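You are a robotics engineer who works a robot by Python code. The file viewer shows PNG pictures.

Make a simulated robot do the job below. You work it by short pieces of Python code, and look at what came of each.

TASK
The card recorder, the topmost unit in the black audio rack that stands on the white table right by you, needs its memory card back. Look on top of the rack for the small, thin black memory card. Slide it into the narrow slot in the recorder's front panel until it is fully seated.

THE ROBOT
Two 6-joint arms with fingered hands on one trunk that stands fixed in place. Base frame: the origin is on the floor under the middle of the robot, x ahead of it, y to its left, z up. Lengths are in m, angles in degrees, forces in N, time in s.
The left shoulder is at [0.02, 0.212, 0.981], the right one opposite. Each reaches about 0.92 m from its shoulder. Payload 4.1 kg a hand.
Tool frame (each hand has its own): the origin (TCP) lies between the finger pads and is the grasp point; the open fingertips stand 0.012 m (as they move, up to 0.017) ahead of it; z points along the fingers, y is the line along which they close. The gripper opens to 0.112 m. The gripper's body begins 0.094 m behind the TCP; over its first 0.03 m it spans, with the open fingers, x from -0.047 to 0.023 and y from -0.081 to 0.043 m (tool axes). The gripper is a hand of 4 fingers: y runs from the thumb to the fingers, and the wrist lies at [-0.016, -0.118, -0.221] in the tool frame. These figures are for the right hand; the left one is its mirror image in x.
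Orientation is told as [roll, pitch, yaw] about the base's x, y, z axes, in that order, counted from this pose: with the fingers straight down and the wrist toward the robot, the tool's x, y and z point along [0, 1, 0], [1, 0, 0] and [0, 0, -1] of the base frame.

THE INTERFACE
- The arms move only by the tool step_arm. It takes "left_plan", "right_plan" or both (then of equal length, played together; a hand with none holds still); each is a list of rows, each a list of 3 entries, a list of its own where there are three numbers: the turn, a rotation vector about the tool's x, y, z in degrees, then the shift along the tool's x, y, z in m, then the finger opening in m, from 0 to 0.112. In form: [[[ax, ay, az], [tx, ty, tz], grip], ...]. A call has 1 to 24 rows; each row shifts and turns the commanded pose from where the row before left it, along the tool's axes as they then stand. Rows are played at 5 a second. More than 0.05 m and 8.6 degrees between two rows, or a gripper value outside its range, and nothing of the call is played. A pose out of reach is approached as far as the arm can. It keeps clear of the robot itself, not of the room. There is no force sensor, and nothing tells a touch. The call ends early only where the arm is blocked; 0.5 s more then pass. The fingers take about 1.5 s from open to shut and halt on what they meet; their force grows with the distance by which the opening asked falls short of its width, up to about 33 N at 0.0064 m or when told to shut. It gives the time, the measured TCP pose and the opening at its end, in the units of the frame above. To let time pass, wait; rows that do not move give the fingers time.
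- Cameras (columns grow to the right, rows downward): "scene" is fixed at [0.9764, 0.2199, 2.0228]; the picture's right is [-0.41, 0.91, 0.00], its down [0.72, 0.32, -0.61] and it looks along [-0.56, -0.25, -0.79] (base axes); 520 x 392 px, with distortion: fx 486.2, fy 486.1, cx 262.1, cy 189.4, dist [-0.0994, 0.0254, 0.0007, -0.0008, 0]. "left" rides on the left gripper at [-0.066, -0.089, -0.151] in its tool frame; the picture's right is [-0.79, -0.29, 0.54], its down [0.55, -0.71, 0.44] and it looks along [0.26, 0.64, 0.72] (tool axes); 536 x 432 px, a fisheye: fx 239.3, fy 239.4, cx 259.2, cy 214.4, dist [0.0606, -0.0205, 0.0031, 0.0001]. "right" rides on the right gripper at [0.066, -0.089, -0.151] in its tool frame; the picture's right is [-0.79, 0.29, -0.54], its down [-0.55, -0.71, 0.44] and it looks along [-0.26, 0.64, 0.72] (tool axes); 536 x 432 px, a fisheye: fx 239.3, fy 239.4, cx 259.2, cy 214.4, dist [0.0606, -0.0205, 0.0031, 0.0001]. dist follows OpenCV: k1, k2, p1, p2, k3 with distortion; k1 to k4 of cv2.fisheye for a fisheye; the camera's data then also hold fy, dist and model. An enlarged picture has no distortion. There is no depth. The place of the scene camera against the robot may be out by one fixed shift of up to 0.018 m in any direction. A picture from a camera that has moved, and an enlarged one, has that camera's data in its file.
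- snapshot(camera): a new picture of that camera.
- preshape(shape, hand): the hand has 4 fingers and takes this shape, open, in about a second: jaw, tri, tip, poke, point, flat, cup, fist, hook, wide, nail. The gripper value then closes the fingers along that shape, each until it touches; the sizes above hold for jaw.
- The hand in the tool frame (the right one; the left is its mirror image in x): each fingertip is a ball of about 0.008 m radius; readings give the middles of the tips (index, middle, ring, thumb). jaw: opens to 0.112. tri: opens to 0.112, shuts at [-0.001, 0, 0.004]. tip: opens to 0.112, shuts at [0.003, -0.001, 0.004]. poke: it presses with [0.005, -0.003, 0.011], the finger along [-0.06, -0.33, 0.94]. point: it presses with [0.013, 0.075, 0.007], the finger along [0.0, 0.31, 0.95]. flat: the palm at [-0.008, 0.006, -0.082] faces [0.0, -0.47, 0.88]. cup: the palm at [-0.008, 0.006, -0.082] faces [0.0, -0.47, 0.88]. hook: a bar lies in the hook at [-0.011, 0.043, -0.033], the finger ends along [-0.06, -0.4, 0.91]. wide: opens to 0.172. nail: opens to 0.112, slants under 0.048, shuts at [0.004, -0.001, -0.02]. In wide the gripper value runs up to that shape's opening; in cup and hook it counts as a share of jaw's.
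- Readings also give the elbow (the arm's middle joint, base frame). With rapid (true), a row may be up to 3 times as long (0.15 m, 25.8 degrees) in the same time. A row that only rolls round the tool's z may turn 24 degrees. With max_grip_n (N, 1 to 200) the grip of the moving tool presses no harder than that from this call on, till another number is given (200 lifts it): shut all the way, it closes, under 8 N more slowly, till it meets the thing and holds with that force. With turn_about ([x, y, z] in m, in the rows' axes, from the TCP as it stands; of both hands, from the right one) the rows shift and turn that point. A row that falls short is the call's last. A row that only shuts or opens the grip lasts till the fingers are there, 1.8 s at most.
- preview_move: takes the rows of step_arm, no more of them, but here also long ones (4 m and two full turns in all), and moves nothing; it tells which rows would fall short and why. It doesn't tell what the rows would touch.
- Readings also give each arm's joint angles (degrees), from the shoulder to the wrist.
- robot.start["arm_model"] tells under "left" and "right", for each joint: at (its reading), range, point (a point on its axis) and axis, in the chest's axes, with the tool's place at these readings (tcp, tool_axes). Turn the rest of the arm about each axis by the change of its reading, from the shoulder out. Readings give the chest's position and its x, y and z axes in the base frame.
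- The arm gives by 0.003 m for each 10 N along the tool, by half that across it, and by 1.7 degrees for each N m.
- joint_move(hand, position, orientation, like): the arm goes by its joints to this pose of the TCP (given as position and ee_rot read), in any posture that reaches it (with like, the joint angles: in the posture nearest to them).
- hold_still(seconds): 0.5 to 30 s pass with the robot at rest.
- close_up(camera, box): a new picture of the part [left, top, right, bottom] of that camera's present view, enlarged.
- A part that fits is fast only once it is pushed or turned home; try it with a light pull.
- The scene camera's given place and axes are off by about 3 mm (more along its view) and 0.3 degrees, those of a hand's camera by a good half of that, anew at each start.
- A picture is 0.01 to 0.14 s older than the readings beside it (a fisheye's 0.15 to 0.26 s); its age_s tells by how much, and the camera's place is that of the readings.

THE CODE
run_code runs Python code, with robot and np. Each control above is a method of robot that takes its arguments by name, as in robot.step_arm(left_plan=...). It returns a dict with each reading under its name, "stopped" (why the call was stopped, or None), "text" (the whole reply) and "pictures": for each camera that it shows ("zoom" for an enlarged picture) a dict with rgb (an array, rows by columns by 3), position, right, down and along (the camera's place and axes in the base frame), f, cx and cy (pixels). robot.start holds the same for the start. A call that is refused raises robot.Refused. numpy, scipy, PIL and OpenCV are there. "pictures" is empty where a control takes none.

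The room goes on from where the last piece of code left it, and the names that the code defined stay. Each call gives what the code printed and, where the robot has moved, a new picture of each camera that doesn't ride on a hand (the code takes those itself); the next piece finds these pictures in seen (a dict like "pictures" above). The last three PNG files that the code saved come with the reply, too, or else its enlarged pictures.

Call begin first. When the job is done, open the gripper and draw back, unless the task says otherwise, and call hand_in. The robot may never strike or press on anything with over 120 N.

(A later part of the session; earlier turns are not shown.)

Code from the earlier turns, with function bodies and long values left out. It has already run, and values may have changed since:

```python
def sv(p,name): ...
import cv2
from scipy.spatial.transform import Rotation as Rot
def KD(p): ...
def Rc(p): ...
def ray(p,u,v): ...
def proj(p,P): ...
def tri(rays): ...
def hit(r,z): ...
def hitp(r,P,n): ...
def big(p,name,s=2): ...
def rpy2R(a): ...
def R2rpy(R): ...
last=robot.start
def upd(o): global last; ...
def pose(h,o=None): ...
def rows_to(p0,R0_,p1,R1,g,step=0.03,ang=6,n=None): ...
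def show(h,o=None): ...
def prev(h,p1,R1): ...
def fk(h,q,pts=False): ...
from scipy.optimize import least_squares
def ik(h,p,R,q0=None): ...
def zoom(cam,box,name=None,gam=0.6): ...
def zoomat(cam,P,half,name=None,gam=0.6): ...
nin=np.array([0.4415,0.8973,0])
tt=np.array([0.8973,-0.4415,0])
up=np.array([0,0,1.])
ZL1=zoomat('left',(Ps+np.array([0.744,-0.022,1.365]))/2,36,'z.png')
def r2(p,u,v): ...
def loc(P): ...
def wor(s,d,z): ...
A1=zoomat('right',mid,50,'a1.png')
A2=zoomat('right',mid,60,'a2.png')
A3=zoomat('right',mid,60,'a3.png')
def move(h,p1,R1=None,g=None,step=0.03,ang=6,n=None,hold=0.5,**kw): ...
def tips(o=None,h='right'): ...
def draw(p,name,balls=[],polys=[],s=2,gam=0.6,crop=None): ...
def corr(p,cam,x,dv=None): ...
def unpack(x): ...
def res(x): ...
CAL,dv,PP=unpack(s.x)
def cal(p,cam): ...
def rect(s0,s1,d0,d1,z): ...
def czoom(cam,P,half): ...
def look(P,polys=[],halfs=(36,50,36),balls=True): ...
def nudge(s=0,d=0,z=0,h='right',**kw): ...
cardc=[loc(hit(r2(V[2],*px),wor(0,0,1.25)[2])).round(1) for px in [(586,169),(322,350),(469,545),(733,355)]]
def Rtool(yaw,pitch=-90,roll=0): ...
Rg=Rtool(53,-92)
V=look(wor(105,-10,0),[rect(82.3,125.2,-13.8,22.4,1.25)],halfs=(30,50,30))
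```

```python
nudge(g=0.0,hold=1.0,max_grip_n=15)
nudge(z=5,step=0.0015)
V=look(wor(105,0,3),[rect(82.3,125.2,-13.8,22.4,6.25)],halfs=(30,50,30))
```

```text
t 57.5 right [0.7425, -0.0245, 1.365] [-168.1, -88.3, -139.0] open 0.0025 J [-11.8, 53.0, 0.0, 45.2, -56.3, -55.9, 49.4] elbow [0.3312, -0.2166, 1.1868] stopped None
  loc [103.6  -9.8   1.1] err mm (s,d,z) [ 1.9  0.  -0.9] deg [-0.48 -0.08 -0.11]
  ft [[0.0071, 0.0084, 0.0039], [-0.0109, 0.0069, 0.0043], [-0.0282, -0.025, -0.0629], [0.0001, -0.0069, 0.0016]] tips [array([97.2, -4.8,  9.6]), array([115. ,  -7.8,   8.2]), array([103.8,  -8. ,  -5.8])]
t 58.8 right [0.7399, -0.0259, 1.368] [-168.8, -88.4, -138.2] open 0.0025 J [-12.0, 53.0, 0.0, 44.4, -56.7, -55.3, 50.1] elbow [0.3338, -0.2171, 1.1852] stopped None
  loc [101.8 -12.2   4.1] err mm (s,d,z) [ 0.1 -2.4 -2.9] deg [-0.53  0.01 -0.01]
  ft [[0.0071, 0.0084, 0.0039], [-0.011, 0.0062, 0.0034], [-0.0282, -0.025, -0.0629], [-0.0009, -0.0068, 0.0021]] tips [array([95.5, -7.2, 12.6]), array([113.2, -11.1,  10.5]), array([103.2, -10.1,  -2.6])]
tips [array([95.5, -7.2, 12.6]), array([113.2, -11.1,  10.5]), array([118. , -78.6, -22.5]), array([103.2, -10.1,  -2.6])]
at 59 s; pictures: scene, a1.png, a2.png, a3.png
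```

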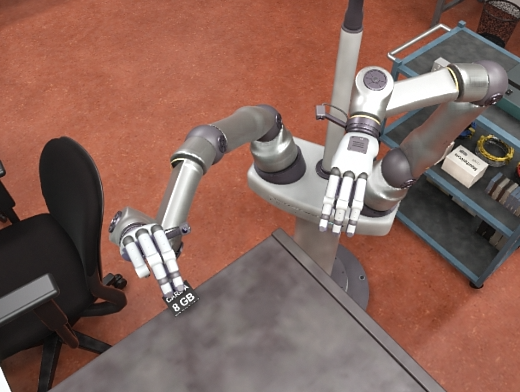

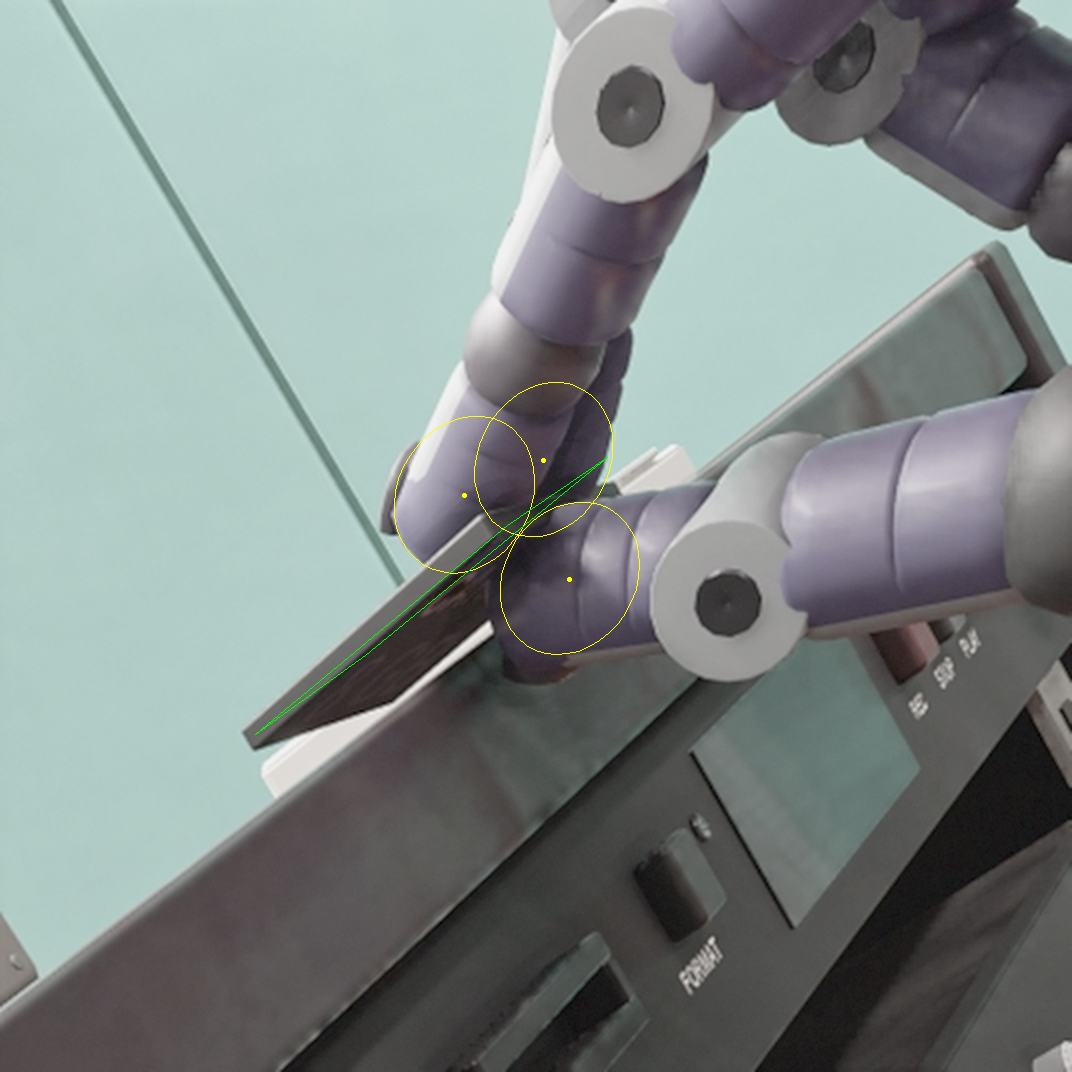

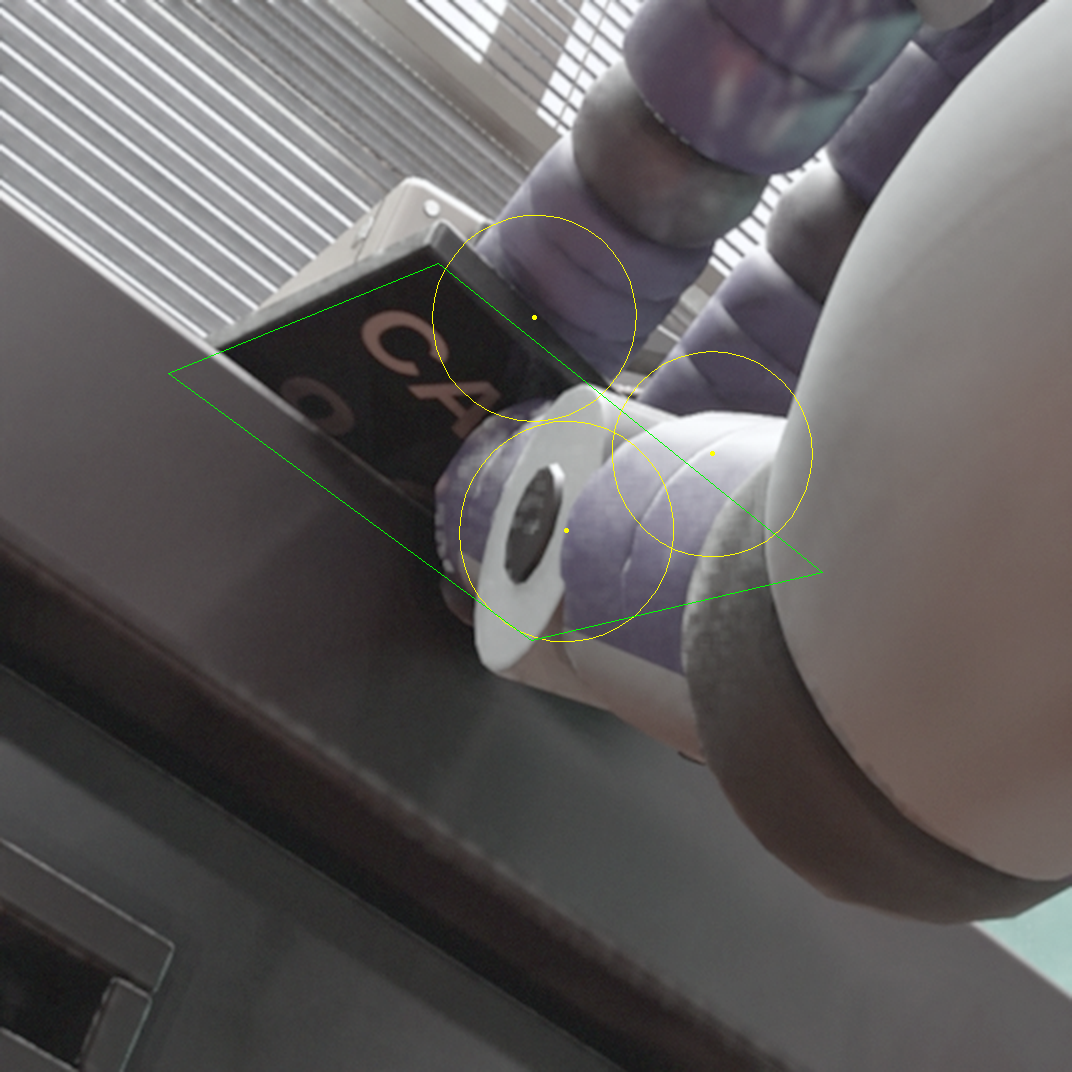

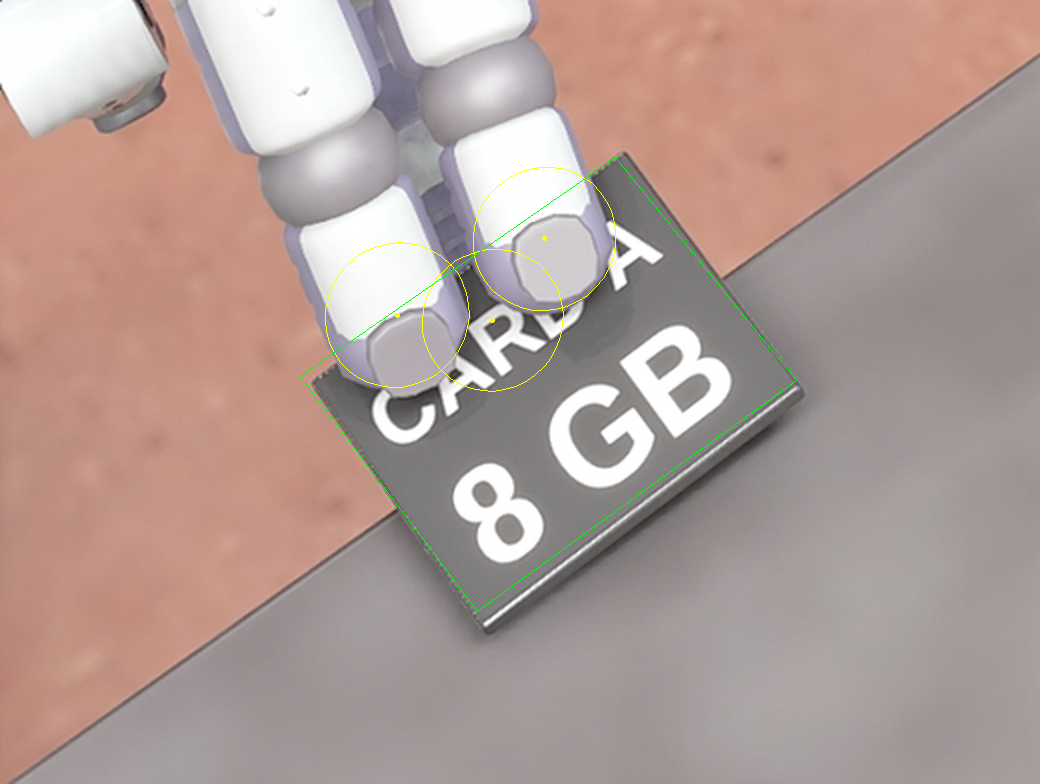

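```python
nudge(z=10,step=0.002)
Va=[czoom(c,wor(105,0,12),h) for c,h in zip(['left','right','scene'],(30,50,30))]
upd(robot.hold_still(seconds=4))
V=look(wor(105,0,12),[],halfs=(30,50,30),balls=False)
def flow(a,b):
    ga=cv2.cvtColor(a['rgb'],cv2.COLOR_RGB2GRAY);gb=cv2.cvtColor(b['rgb'],cv2.COLOR_RGB2GRAY)
    pts=cv2.goodFeaturesToTrack(ga,40,0.05,10); n,st,_=cv2.calcOpticalFlowPyrLK(ga,gb,pts,None)
    return np.c_[pts[:,0],(n-pts)[:,0]].round(1)
f=flow(Va[2],V[2]); print(np.abs(f[:,2:]).max(0),np.median(f[:,2:],0))
show('right')
```

```text
t 60.9 right [0.7418, -0.0249, 1.3791] [-169.4, -88.2, -137.6] open 0.0024 J [-12.1, 54.6, 0.0, 39.5, -58.7, -53.4, 53.6] elbow [0.3358, -0.2107, 1.1796] stopped None
  loc [103.1 -10.5  15.2] err mm (s,d,z) [ 1.4 -0.7 -1.8] deg [-0.38 -0.13 -0.01]
  ft [[0.0071, 0.0084, 0.0039], [-0.011, 0.0062, 0.0034], [-0.0282, -0.025, -0.0629], [-0.0009, -0.0068, 0.0021]] tips [array([96.8, -5.5, 23.7]), array([114.5,  -9.4,  21.6]), array([104.5,  -8.4,   8.5])]
tips [array([96.8, -5.5, 23.7]), array([114.5,  -9.4,  21.6]), array([119.3, -76.8, -11.6]), array([104.5,  -8.4,   8.5])]
[0.2 0.2] [0.1 0.1]
t 64.9 right [0.7418, -0.0249, 1.3791] [-169.4, -88.2, -137.6] open 0.0024 J [-12.1, 54.6, 0.0, 39.5, -58.7, -53.4, 53.6] elbow [0.3358, -0.2107, 1.1796] stopped None
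at 65 s; pictures: scene, a1.png, a2.png, a3.png
```

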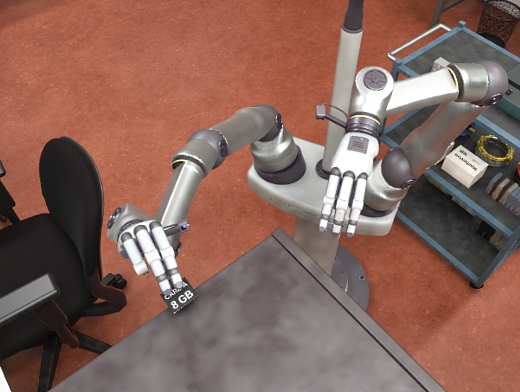

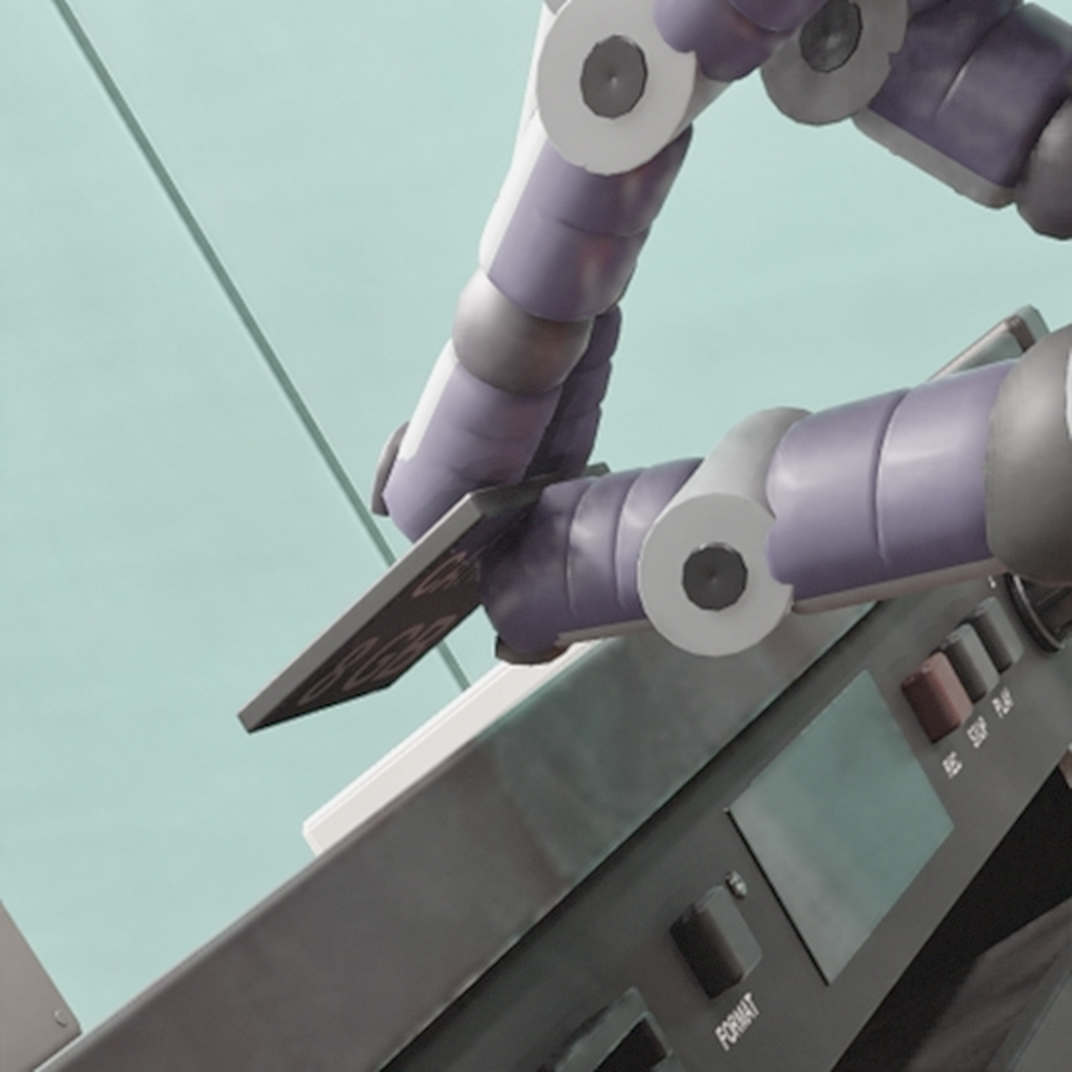

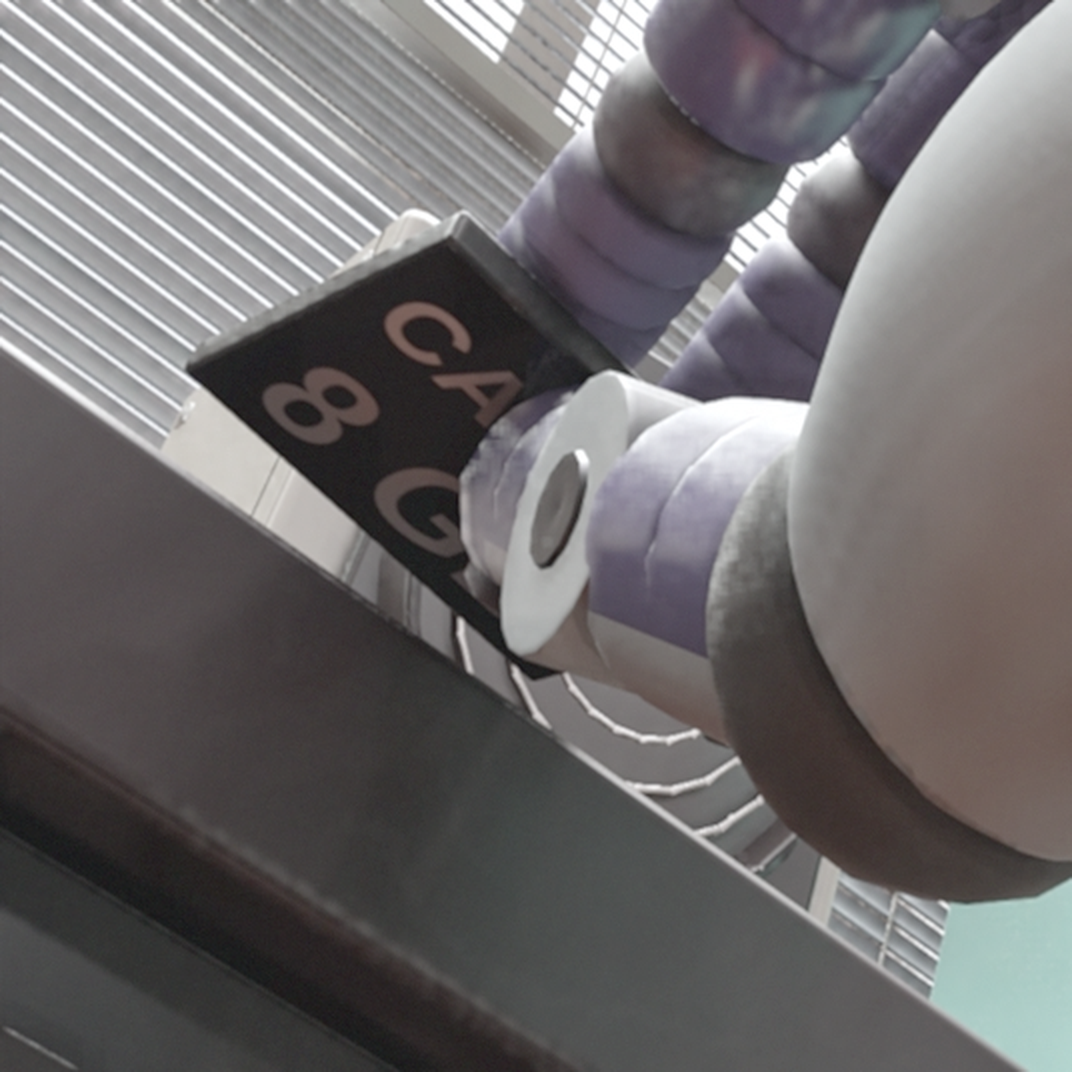

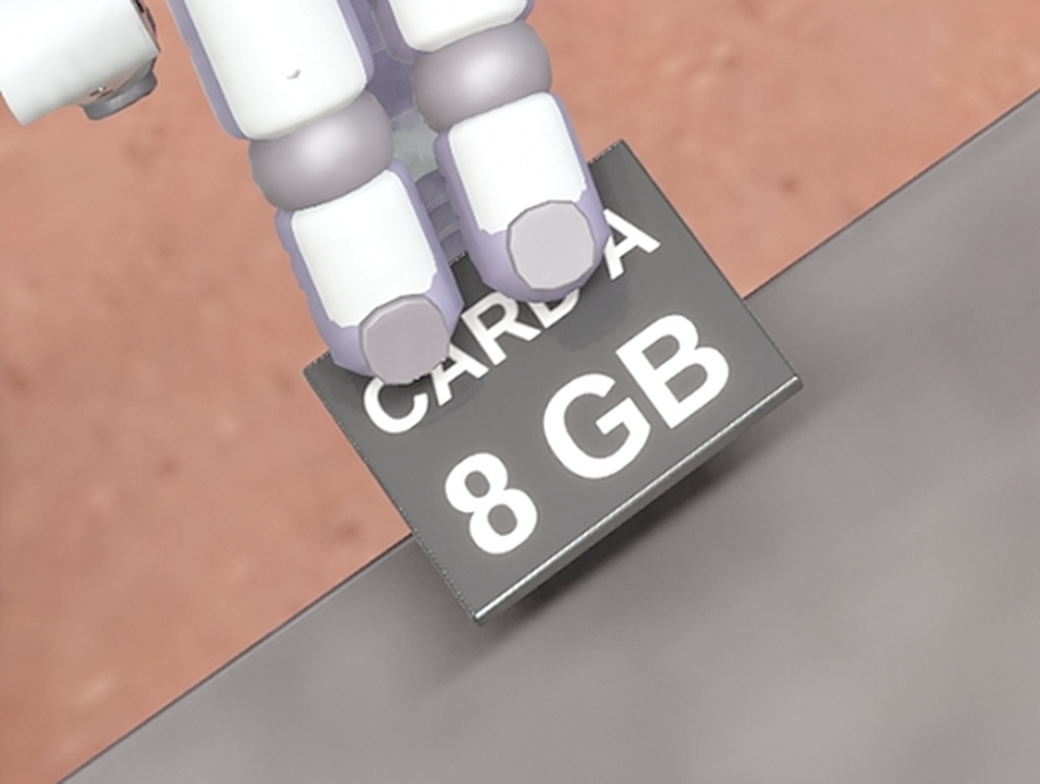

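```python
RK=np.array([tt,nin,up]).T
CW,CL,CT=42.8,36.2,3.2
def cc(k): return np.array([{'L':-1,'R':1}[k[0]]*CW/2,{'N':-1,'F':1}[k[1]]*CL/2,{'B':-1,'T':1}[k[2]]*CT/2])/1000
def cpose(x): return wor(*x[:3]),RK@Rot.from_rotvec(x[3:6],degrees=True).as_matrix()
def shifted(p,dd):
    q=dict(p); q['position']=p['position']+RK@dd/1000; return q
def fitcard(V,ob,x0,fixedobs=[]):
    def f(x):
        c,R=cpose(x); W=[V[0],shifted(V[1],x[6:9]),V[2]]
        r=[((proj(W[i],c+R@cc(k))+.5)*2-.5-np.array([u,v]))/2 for i,k,u,v in ob]
        r+=[((proj(W[1],P)+.5)*2-.5-np.array([u,v]))/2 for P,u,v in fixedobs]
        return np.concatenate(r+[x[6:9]/1.0])
    s=least_squares(f,np.r_[x0,0,0,0]); print('card',s.x.round(2),'rms',np.sqrt(np.mean(s.fun**2)).round(2),'max',np.abs(s.fun).max().round(2)); return s.x
def cardpolys(c,R):
    return [[c+R@cc(a+b) for a in ['LN','RN','RF','LF','LN']] for b in 'TB']+[[c+R@cc(a+'T'),c+R@cc(a+'B')] for a in ['LN','RN','RF','LF']]
x=fitcard(V,[(2,'LNT',621,139),(2,'RNT',303,370),(2,'RFT',477,619),(2,'LFT',799,377),(0,'LNT',469,492),(0,'LNB',483,514),(0,'LFT',236,714),(0,'LFB',249,734),(0,'RFB',389,686),(0,'RNT',603,463),(1,'LNT',462,210),(1,'LNB',451,237),(1,'LFB',186,369),(1,'LFT',196,350),(1,'RFB',535,680)],[104,4,15,0,0,0])
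c,Rcard=cpose(x); p,R=pose('right'); p=p+RK@x[6:9]/1000
c_t=R.T@(c-p); R_t=R.T@Rcard; print(c_t,R_t)
def tool_for(s,d,z,rot=(0,0,0)):
    Rw=RK@Rot.from_rotvec(rot,degrees=True).as_matrix()@R_t.T
    return wor(s,d,z)-Rw@c_t,Rw
for dd in [-30,-14,6]:
    pt,Rt=tool_for(67.9,dd,-45); print(loc(pt),ik('right',pt,Rt),[loc(pt+Rt@np.array(t)).round(1) for t in last['right_fingertips']])
```

```text
card [104.09   5.36  15.21  -2.45   6.55  -1.76  -0.51   0.74  -0.81] rms 1.14 max 2.96
[0.0014 0.0004 0.0151] [[-0.981   0.1598 -0.1108]
 [-0.1238 -0.0738  0.9896]
 [ 0.1499  0.9844  0.0922]]
[ 67.0123 -45.0631 -46.5944] (array([ -8.9,  45. ,   0. ,  70.5, -53. , -74.4,  32.8]), 0.0) [array([ 59.6, -40.7, -38.7]), array([ 77.5, -43.9, -38.9]), array([  88.3, -109.6,  -74. ]), array([ 69.1, -42.6, -53. ])]
[ 67.0123 -29.062  -46.5944] (array([-10.2,  47. ,   0. ,  67.5, -52.5, -72.8,  32.9]), 0.0) [array([ 59.6, -24.7, -38.7]), array([ 77.5, -27.9, -38.9]), array([ 88.3, -93.6, -74. ]), array([ 69.1, -26.6, -53. ])]
[ 67.0123  -9.0606 -46.5944] (array([-11.6,  49.6,   0. ,  63.4, -52. , -70.8,  33.3]), 0.0) [array([ 59.6,  -4.7, -38.7]), array([ 77.5,  -7.9, -38.9]), array([ 88.3, -73.6, -74. ]), array([ 69.1,  -6.6, -53. ])]
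at 65 s; pictures: none, as the robot has not moved
```

```python
nudge(d=-40,step=0.005,hold=0)
pt,Rt=tool_for(67.9,-35,-45); move('right',pt,Rt,step=0.006,ang=1,hold=0)
pt,Rt=tool_for(67.9,-30,-45); move('right',pt,Rt,step=0.002,hold=1.0)
def vrect(s0,s1,z0,z1,d): return [wor(s0,d,z0),wor(s1,d,z0),wor(s1,d,z1),wor(s0,d,z1),wor(s0,d,z0)]
slotp=[vrect(45.1,90.7,-47.9,-42.2,4)]
def cardnow():
    p,R=pose('right'); return p+R@c_t,R@R_t
V=look(wor(68,-15,-45),slotp+cardpolys(*cardnow()),halfs=(30,55,30),balls=False)
```

```text
t 67.1 right [0.7248, -0.0612, 1.3795] [-169.7, -88.1, -137.2] open 0.0017 J [-9.4, 47.2, 0.0, 51.9, -57.0, -58.3, 50.0] elbow [0.3146, -0.2444, 1.2122] stopped None
  loc [103.9 -50.5  15.6] err mm (s,d,z) [ 2.2 -0.7 -1.4] deg [-0.31 -0.19  0.09]
  ft [[0.0071, 0.0084, 0.0039], [-0.0108, 0.007, 0.0043], [-0.0282, -0.025, -0.0629], [-0.0009, -0.0068, 0.0021]] tips [array([ 97.5, -45.6,  24.1]), array([115.2, -48.5,  22.8]), array([105.2, -48.4,   8.9])]
t 70.3 right [0.6915, -0.0457, 1.317] [-128.2, -81.8, -177.0] open 0.0017 J [-8.4, 44.3, 0.0, 71.6, -53.3, -74.6, 32.8] elbow [0.3042, -0.2564, 1.2218] stopped None
  loc [ 67.2 -51.3 -46.9] err mm (s,d,z) [ 0.1 -1.3 -0.3] deg [-0.23  0.07 -0.06]
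t 72.1 right [0.6945, -0.0425, 1.3161] [-128.1, -81.8, -177.1] open 0.0017 J [-8.8, 45.0, 0.0, 70.4, -53.2, -74.1, 33.0] elbow [0.3051, -0.2503, 1.2164] stopped None
  loc [ 68.4 -47.1 -47.8] err mm (s,d,z) [ 1.4 -2.1 -1.2] deg [-0.25  0.07 -0.06]
tips [array([ 61. , -42.7, -39.9]), array([ 78.8, -45.1, -39.3]), array([  89.7, -111.9,  -74.9]), array([ 70.5, -44.7, -54.2])]
at 72 s; pictures: scene, a1.png, a2.png, a3.png
```

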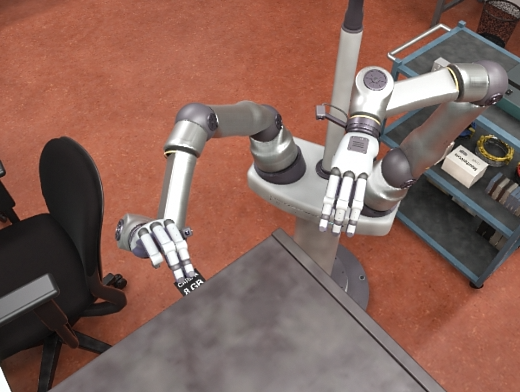

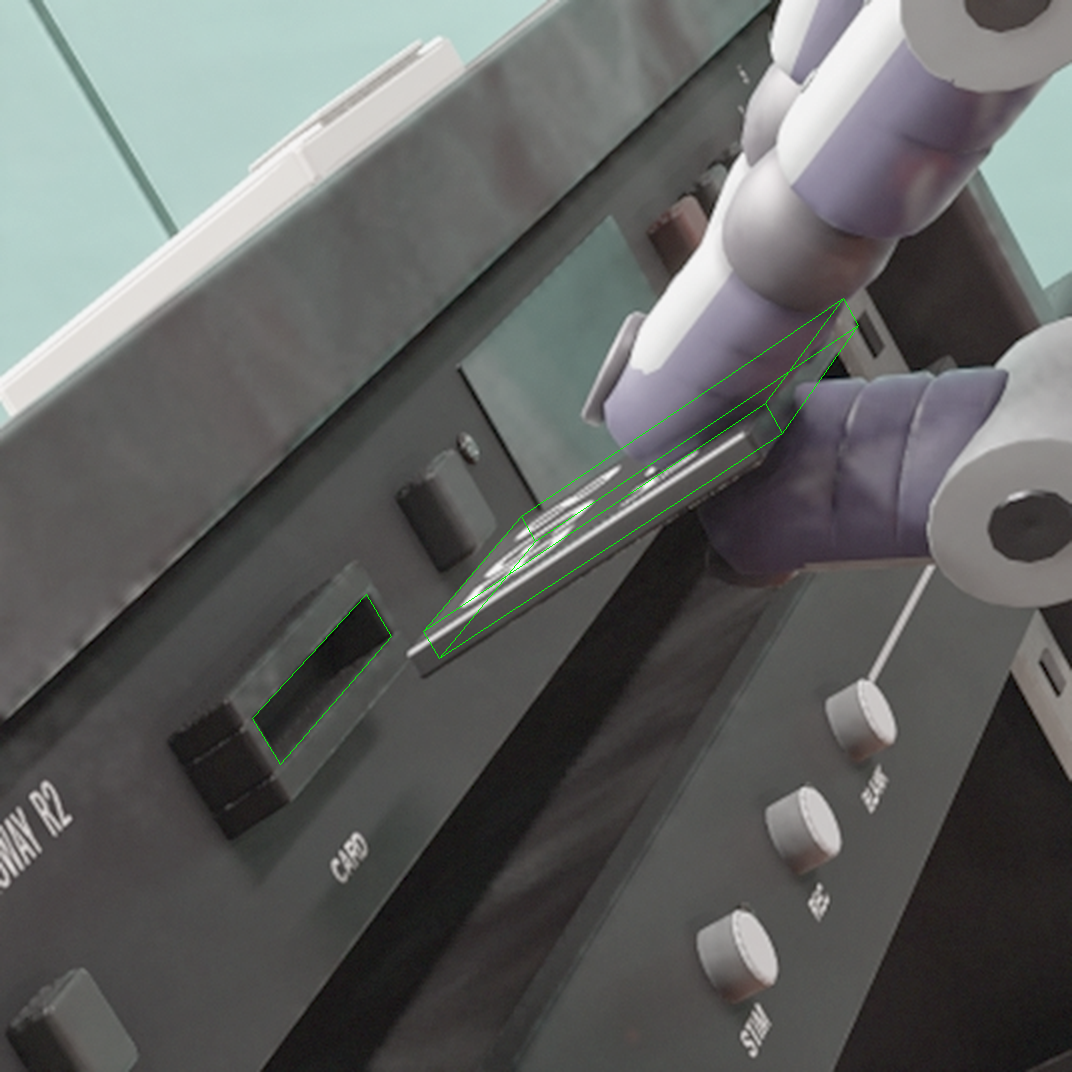

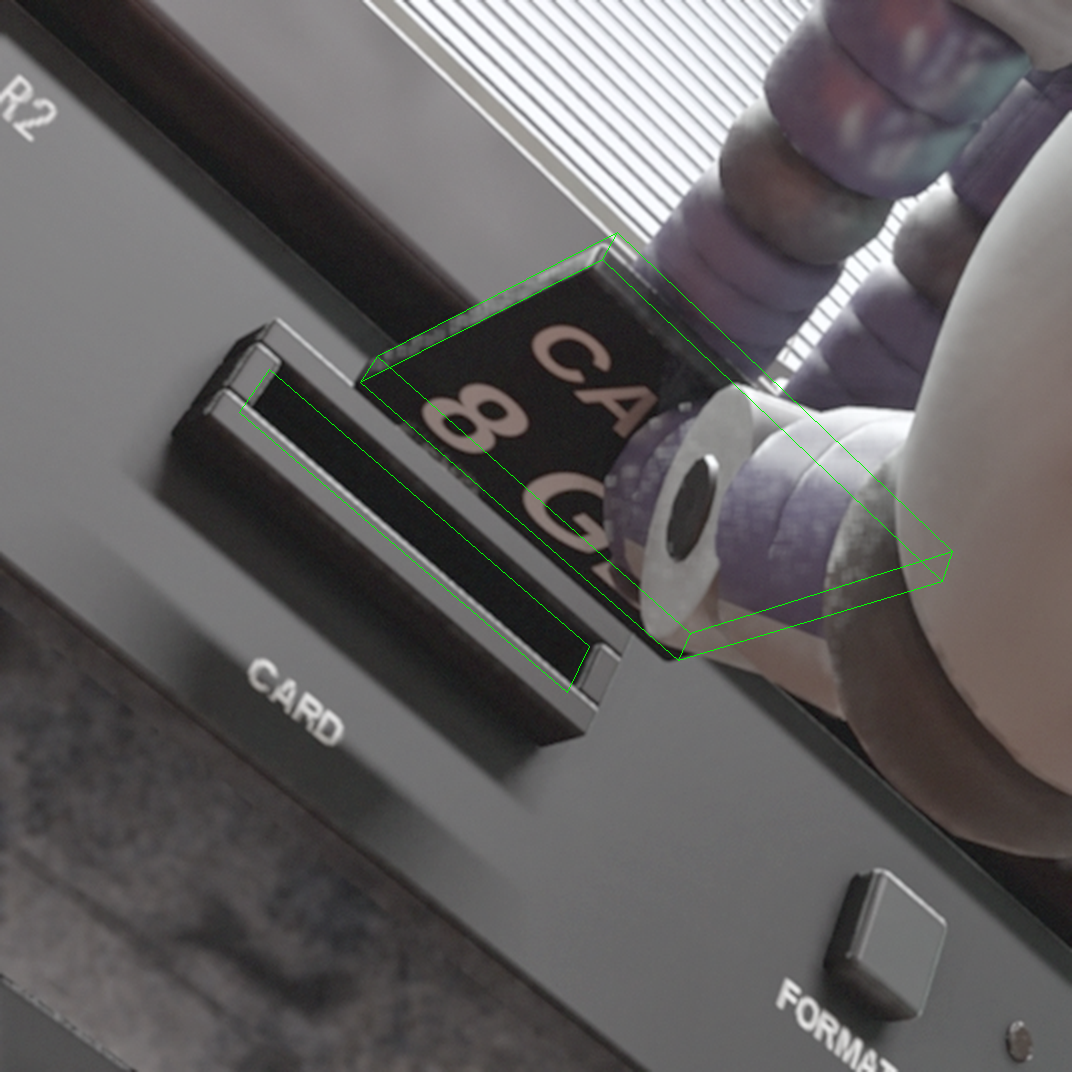

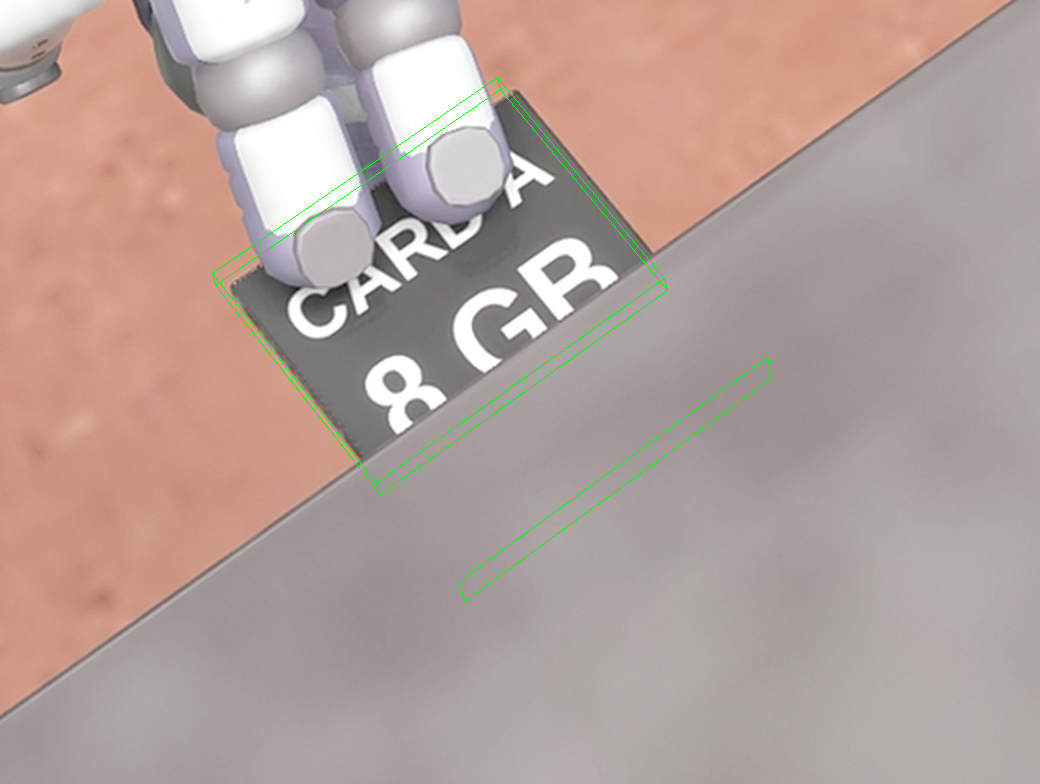

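```python
x=fitcard(V,[(2,'LNT',517,90),(2,'RNT',229,284),(0,'LNT',745,431),(0,'LNB',762,461),(0,'LFT',407,652),(0,'LFB',424,680),(1,'LNT',611,238),(1,'LNB',599,263),(1,'LFB',357,384),(1,'LFT',371,361),(1,'RFB',670,660)],[68,-30,-45,0,0,0],
 [(PP['bTL'],277,318),(PP['bBR'],585,733),(PP['bBL'],212,414),(PP['led'],1019,1041)])
c,Rcard=cpose(x)
for k in ['LFT','LFB','RFT','RFB']: print(k,loc(c+Rcard@cc(k)).round(1))
draw(V[0],'a1.png',[],slotp+cardpolys(c,Rcard)); draw(shifted(V[1],x[6:9]),'a2.png',[],slotp+cardpolys(c,Rcard)); draw(V[2],'a3.png',[],cardpolys(c,Rcard))
```

```text
card [ 68.61 -29.85 -46.98  -0.19  -0.39   0.01  -0.82   0.92  -0.94] rms 1.03 max 2.52
LFT [ 47.2 -11.7 -45.6]
LFB [ 47.2 -11.8 -48.8]
RFT [ 90.  -11.7 -45.3]
RFB [ 90.  -11.7 -48.5]
at 72 s; pictures: a1.png, a2.png, a3.png
```

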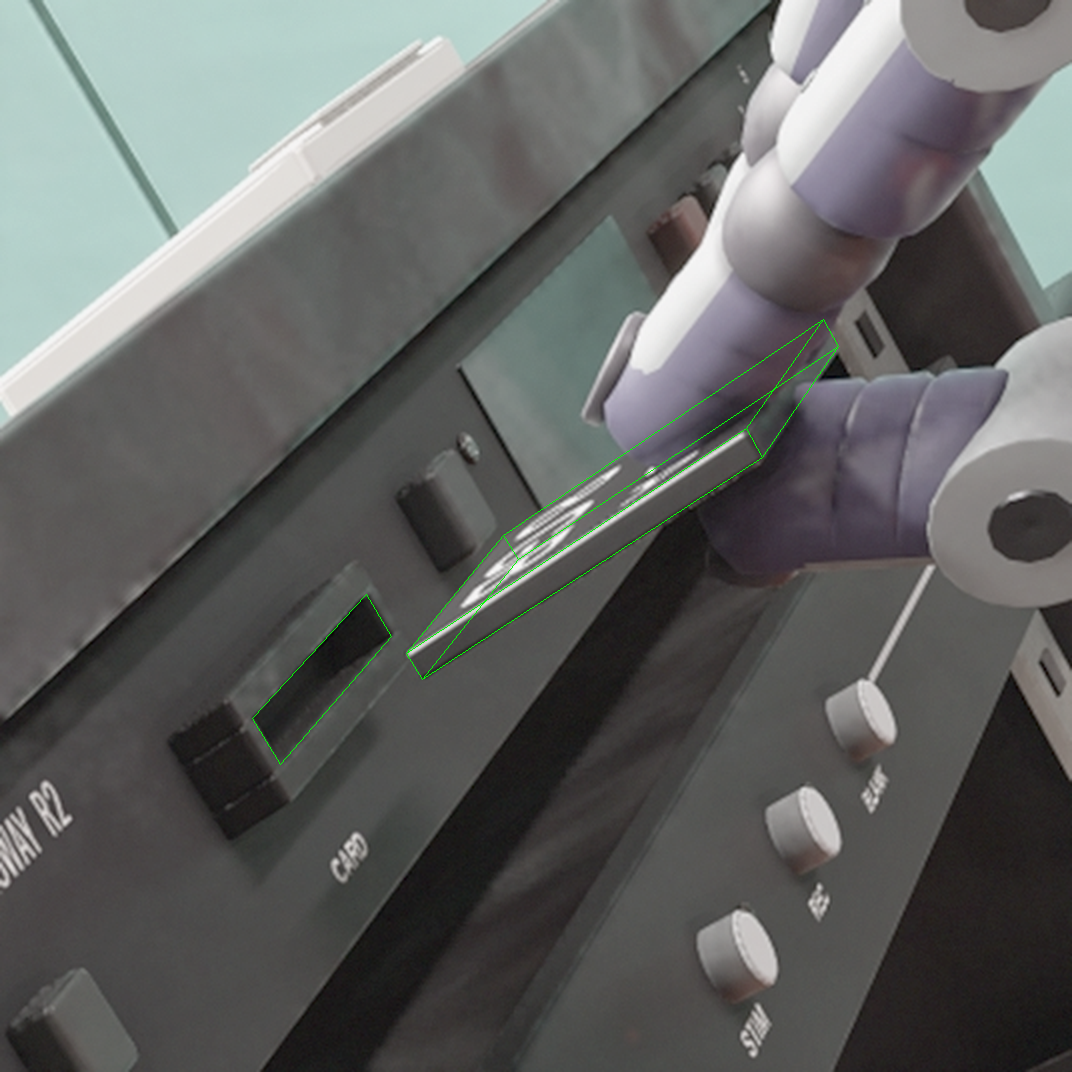

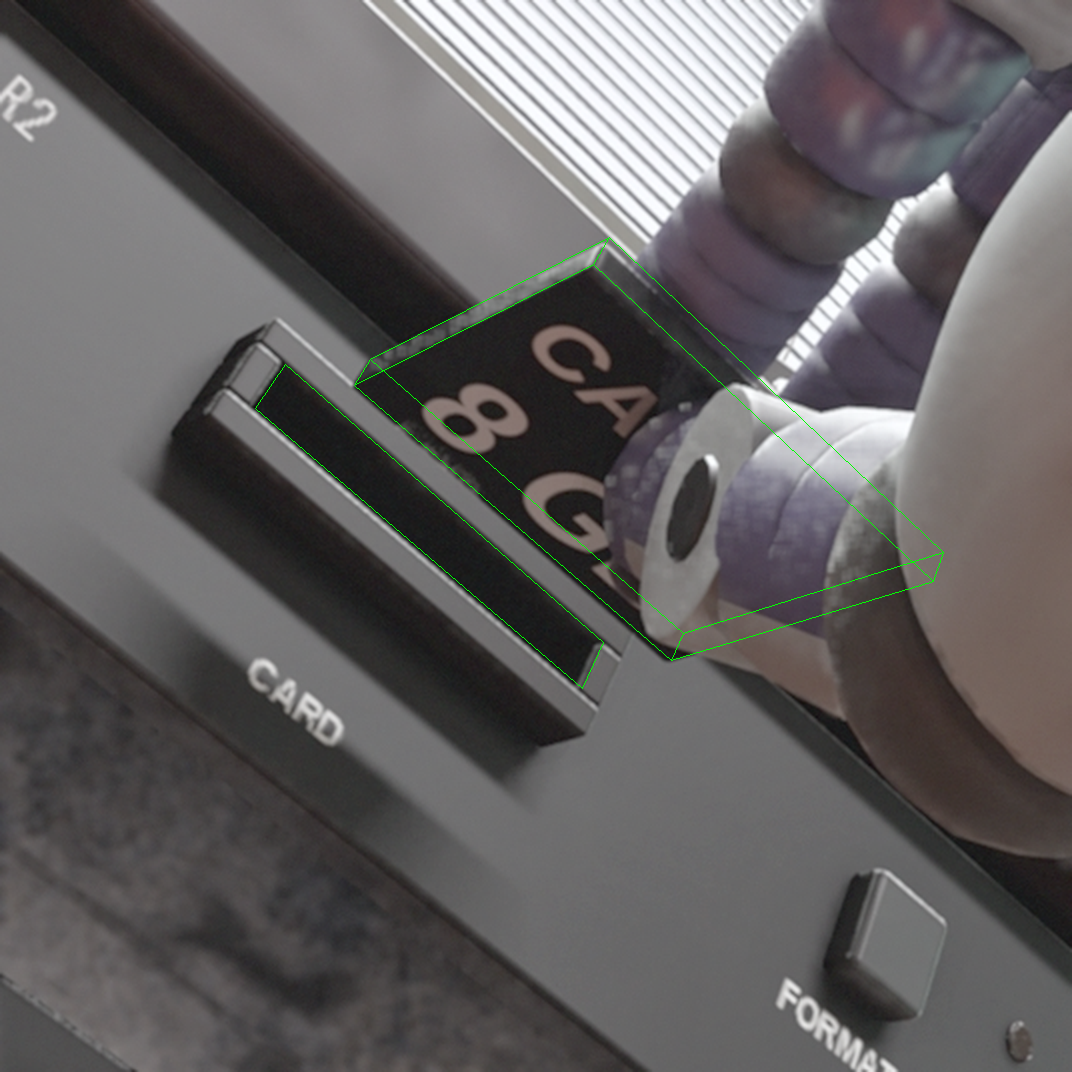

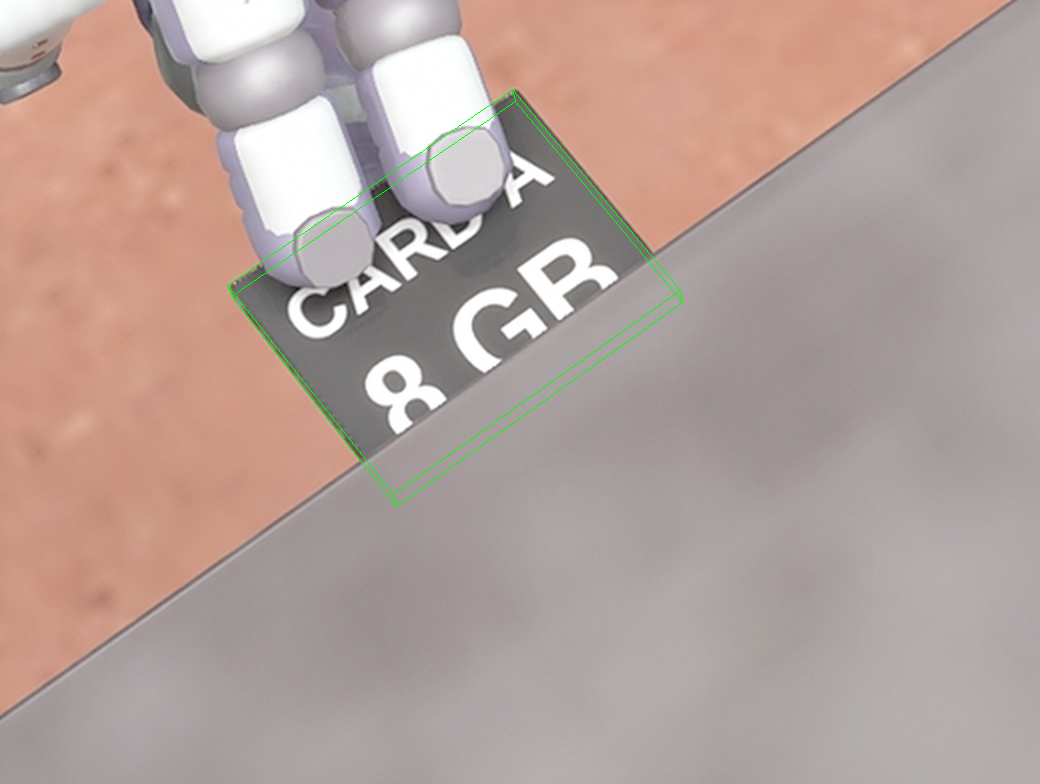

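```python
nudge(s=-0.7,d=6,z=2.0,step=0.002,hold=0)
nudge(d=6.5,step=0.0015,hold=1.0)
xe=np.array([67.9,-17.35,-45,-0.19,-0.39,0])
V=look(wor(68,-8,-45),slotp+cardpolys(*cpose(xe)),halfs=(26,50,30),balls=False)
```

```text
t 73.3 right [0.696, -0.0363, 1.3194] [-128.1, -81.9, -177.1] open 0.0017 J [-9.4, 45.3, 0.0, 69.6, -53.0, -73.3, 33.1] elbow [0.3062, -0.2491, 1.2198] stopped None
  loc [ 67.  -40.9 -44.5] err mm (s,d,z) [ 0.7 -1.8  0.1] deg [-0.25  0.17 -0.06]
  ft [[0.0071, 0.0084, 0.0039], [-0.0108, 0.007, 0.0043], [-0.0282, -0.025, -0.0629], [-0.0009, -0.0068, 0.0021]] tips [array([ 59.6, -36.5, -36.6]), array([ 77.4, -38.9, -36. ]), array([ 69.1, -38.5, -50.9])]
t 75.6 right [0.6988, -0.0302, 1.3175] [-128.1, -81.8, -177.1] open 0.002 J [-9.8, 46.2, 0.0, 68.4, -52.8, -72.8, 33.1] elbow [0.3119, -0.2436, 1.2111] stopped None
  loc [ 66.9 -34.2 -46.4] err mm (s,d,z) [ 0.6 -1.6 -1.8] deg [-0.25  0.07 -0.06]
  ft [[0.0071, 0.0084, 0.0039], [-0.0108, 0.007, 0.0043], [-0.0282, -0.025, -0.0629], [-0.0009, -0.0068, 0.0021]] tips [array([ 59.4, -29.8, -38.5]), array([ 77.2, -32.2, -37.9]), array([ 68.9, -31.8, -52.8])]
tips [array([ 59.4, -29.8, -38.5]), array([ 77.2, -32.2, -37.9]), array([ 88.1, -98.9, -73.5]), array([ 68.9, -31.8, -52.8])]
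at 76 s; pictures: scene, a1.png, a2.png, a3.png
```

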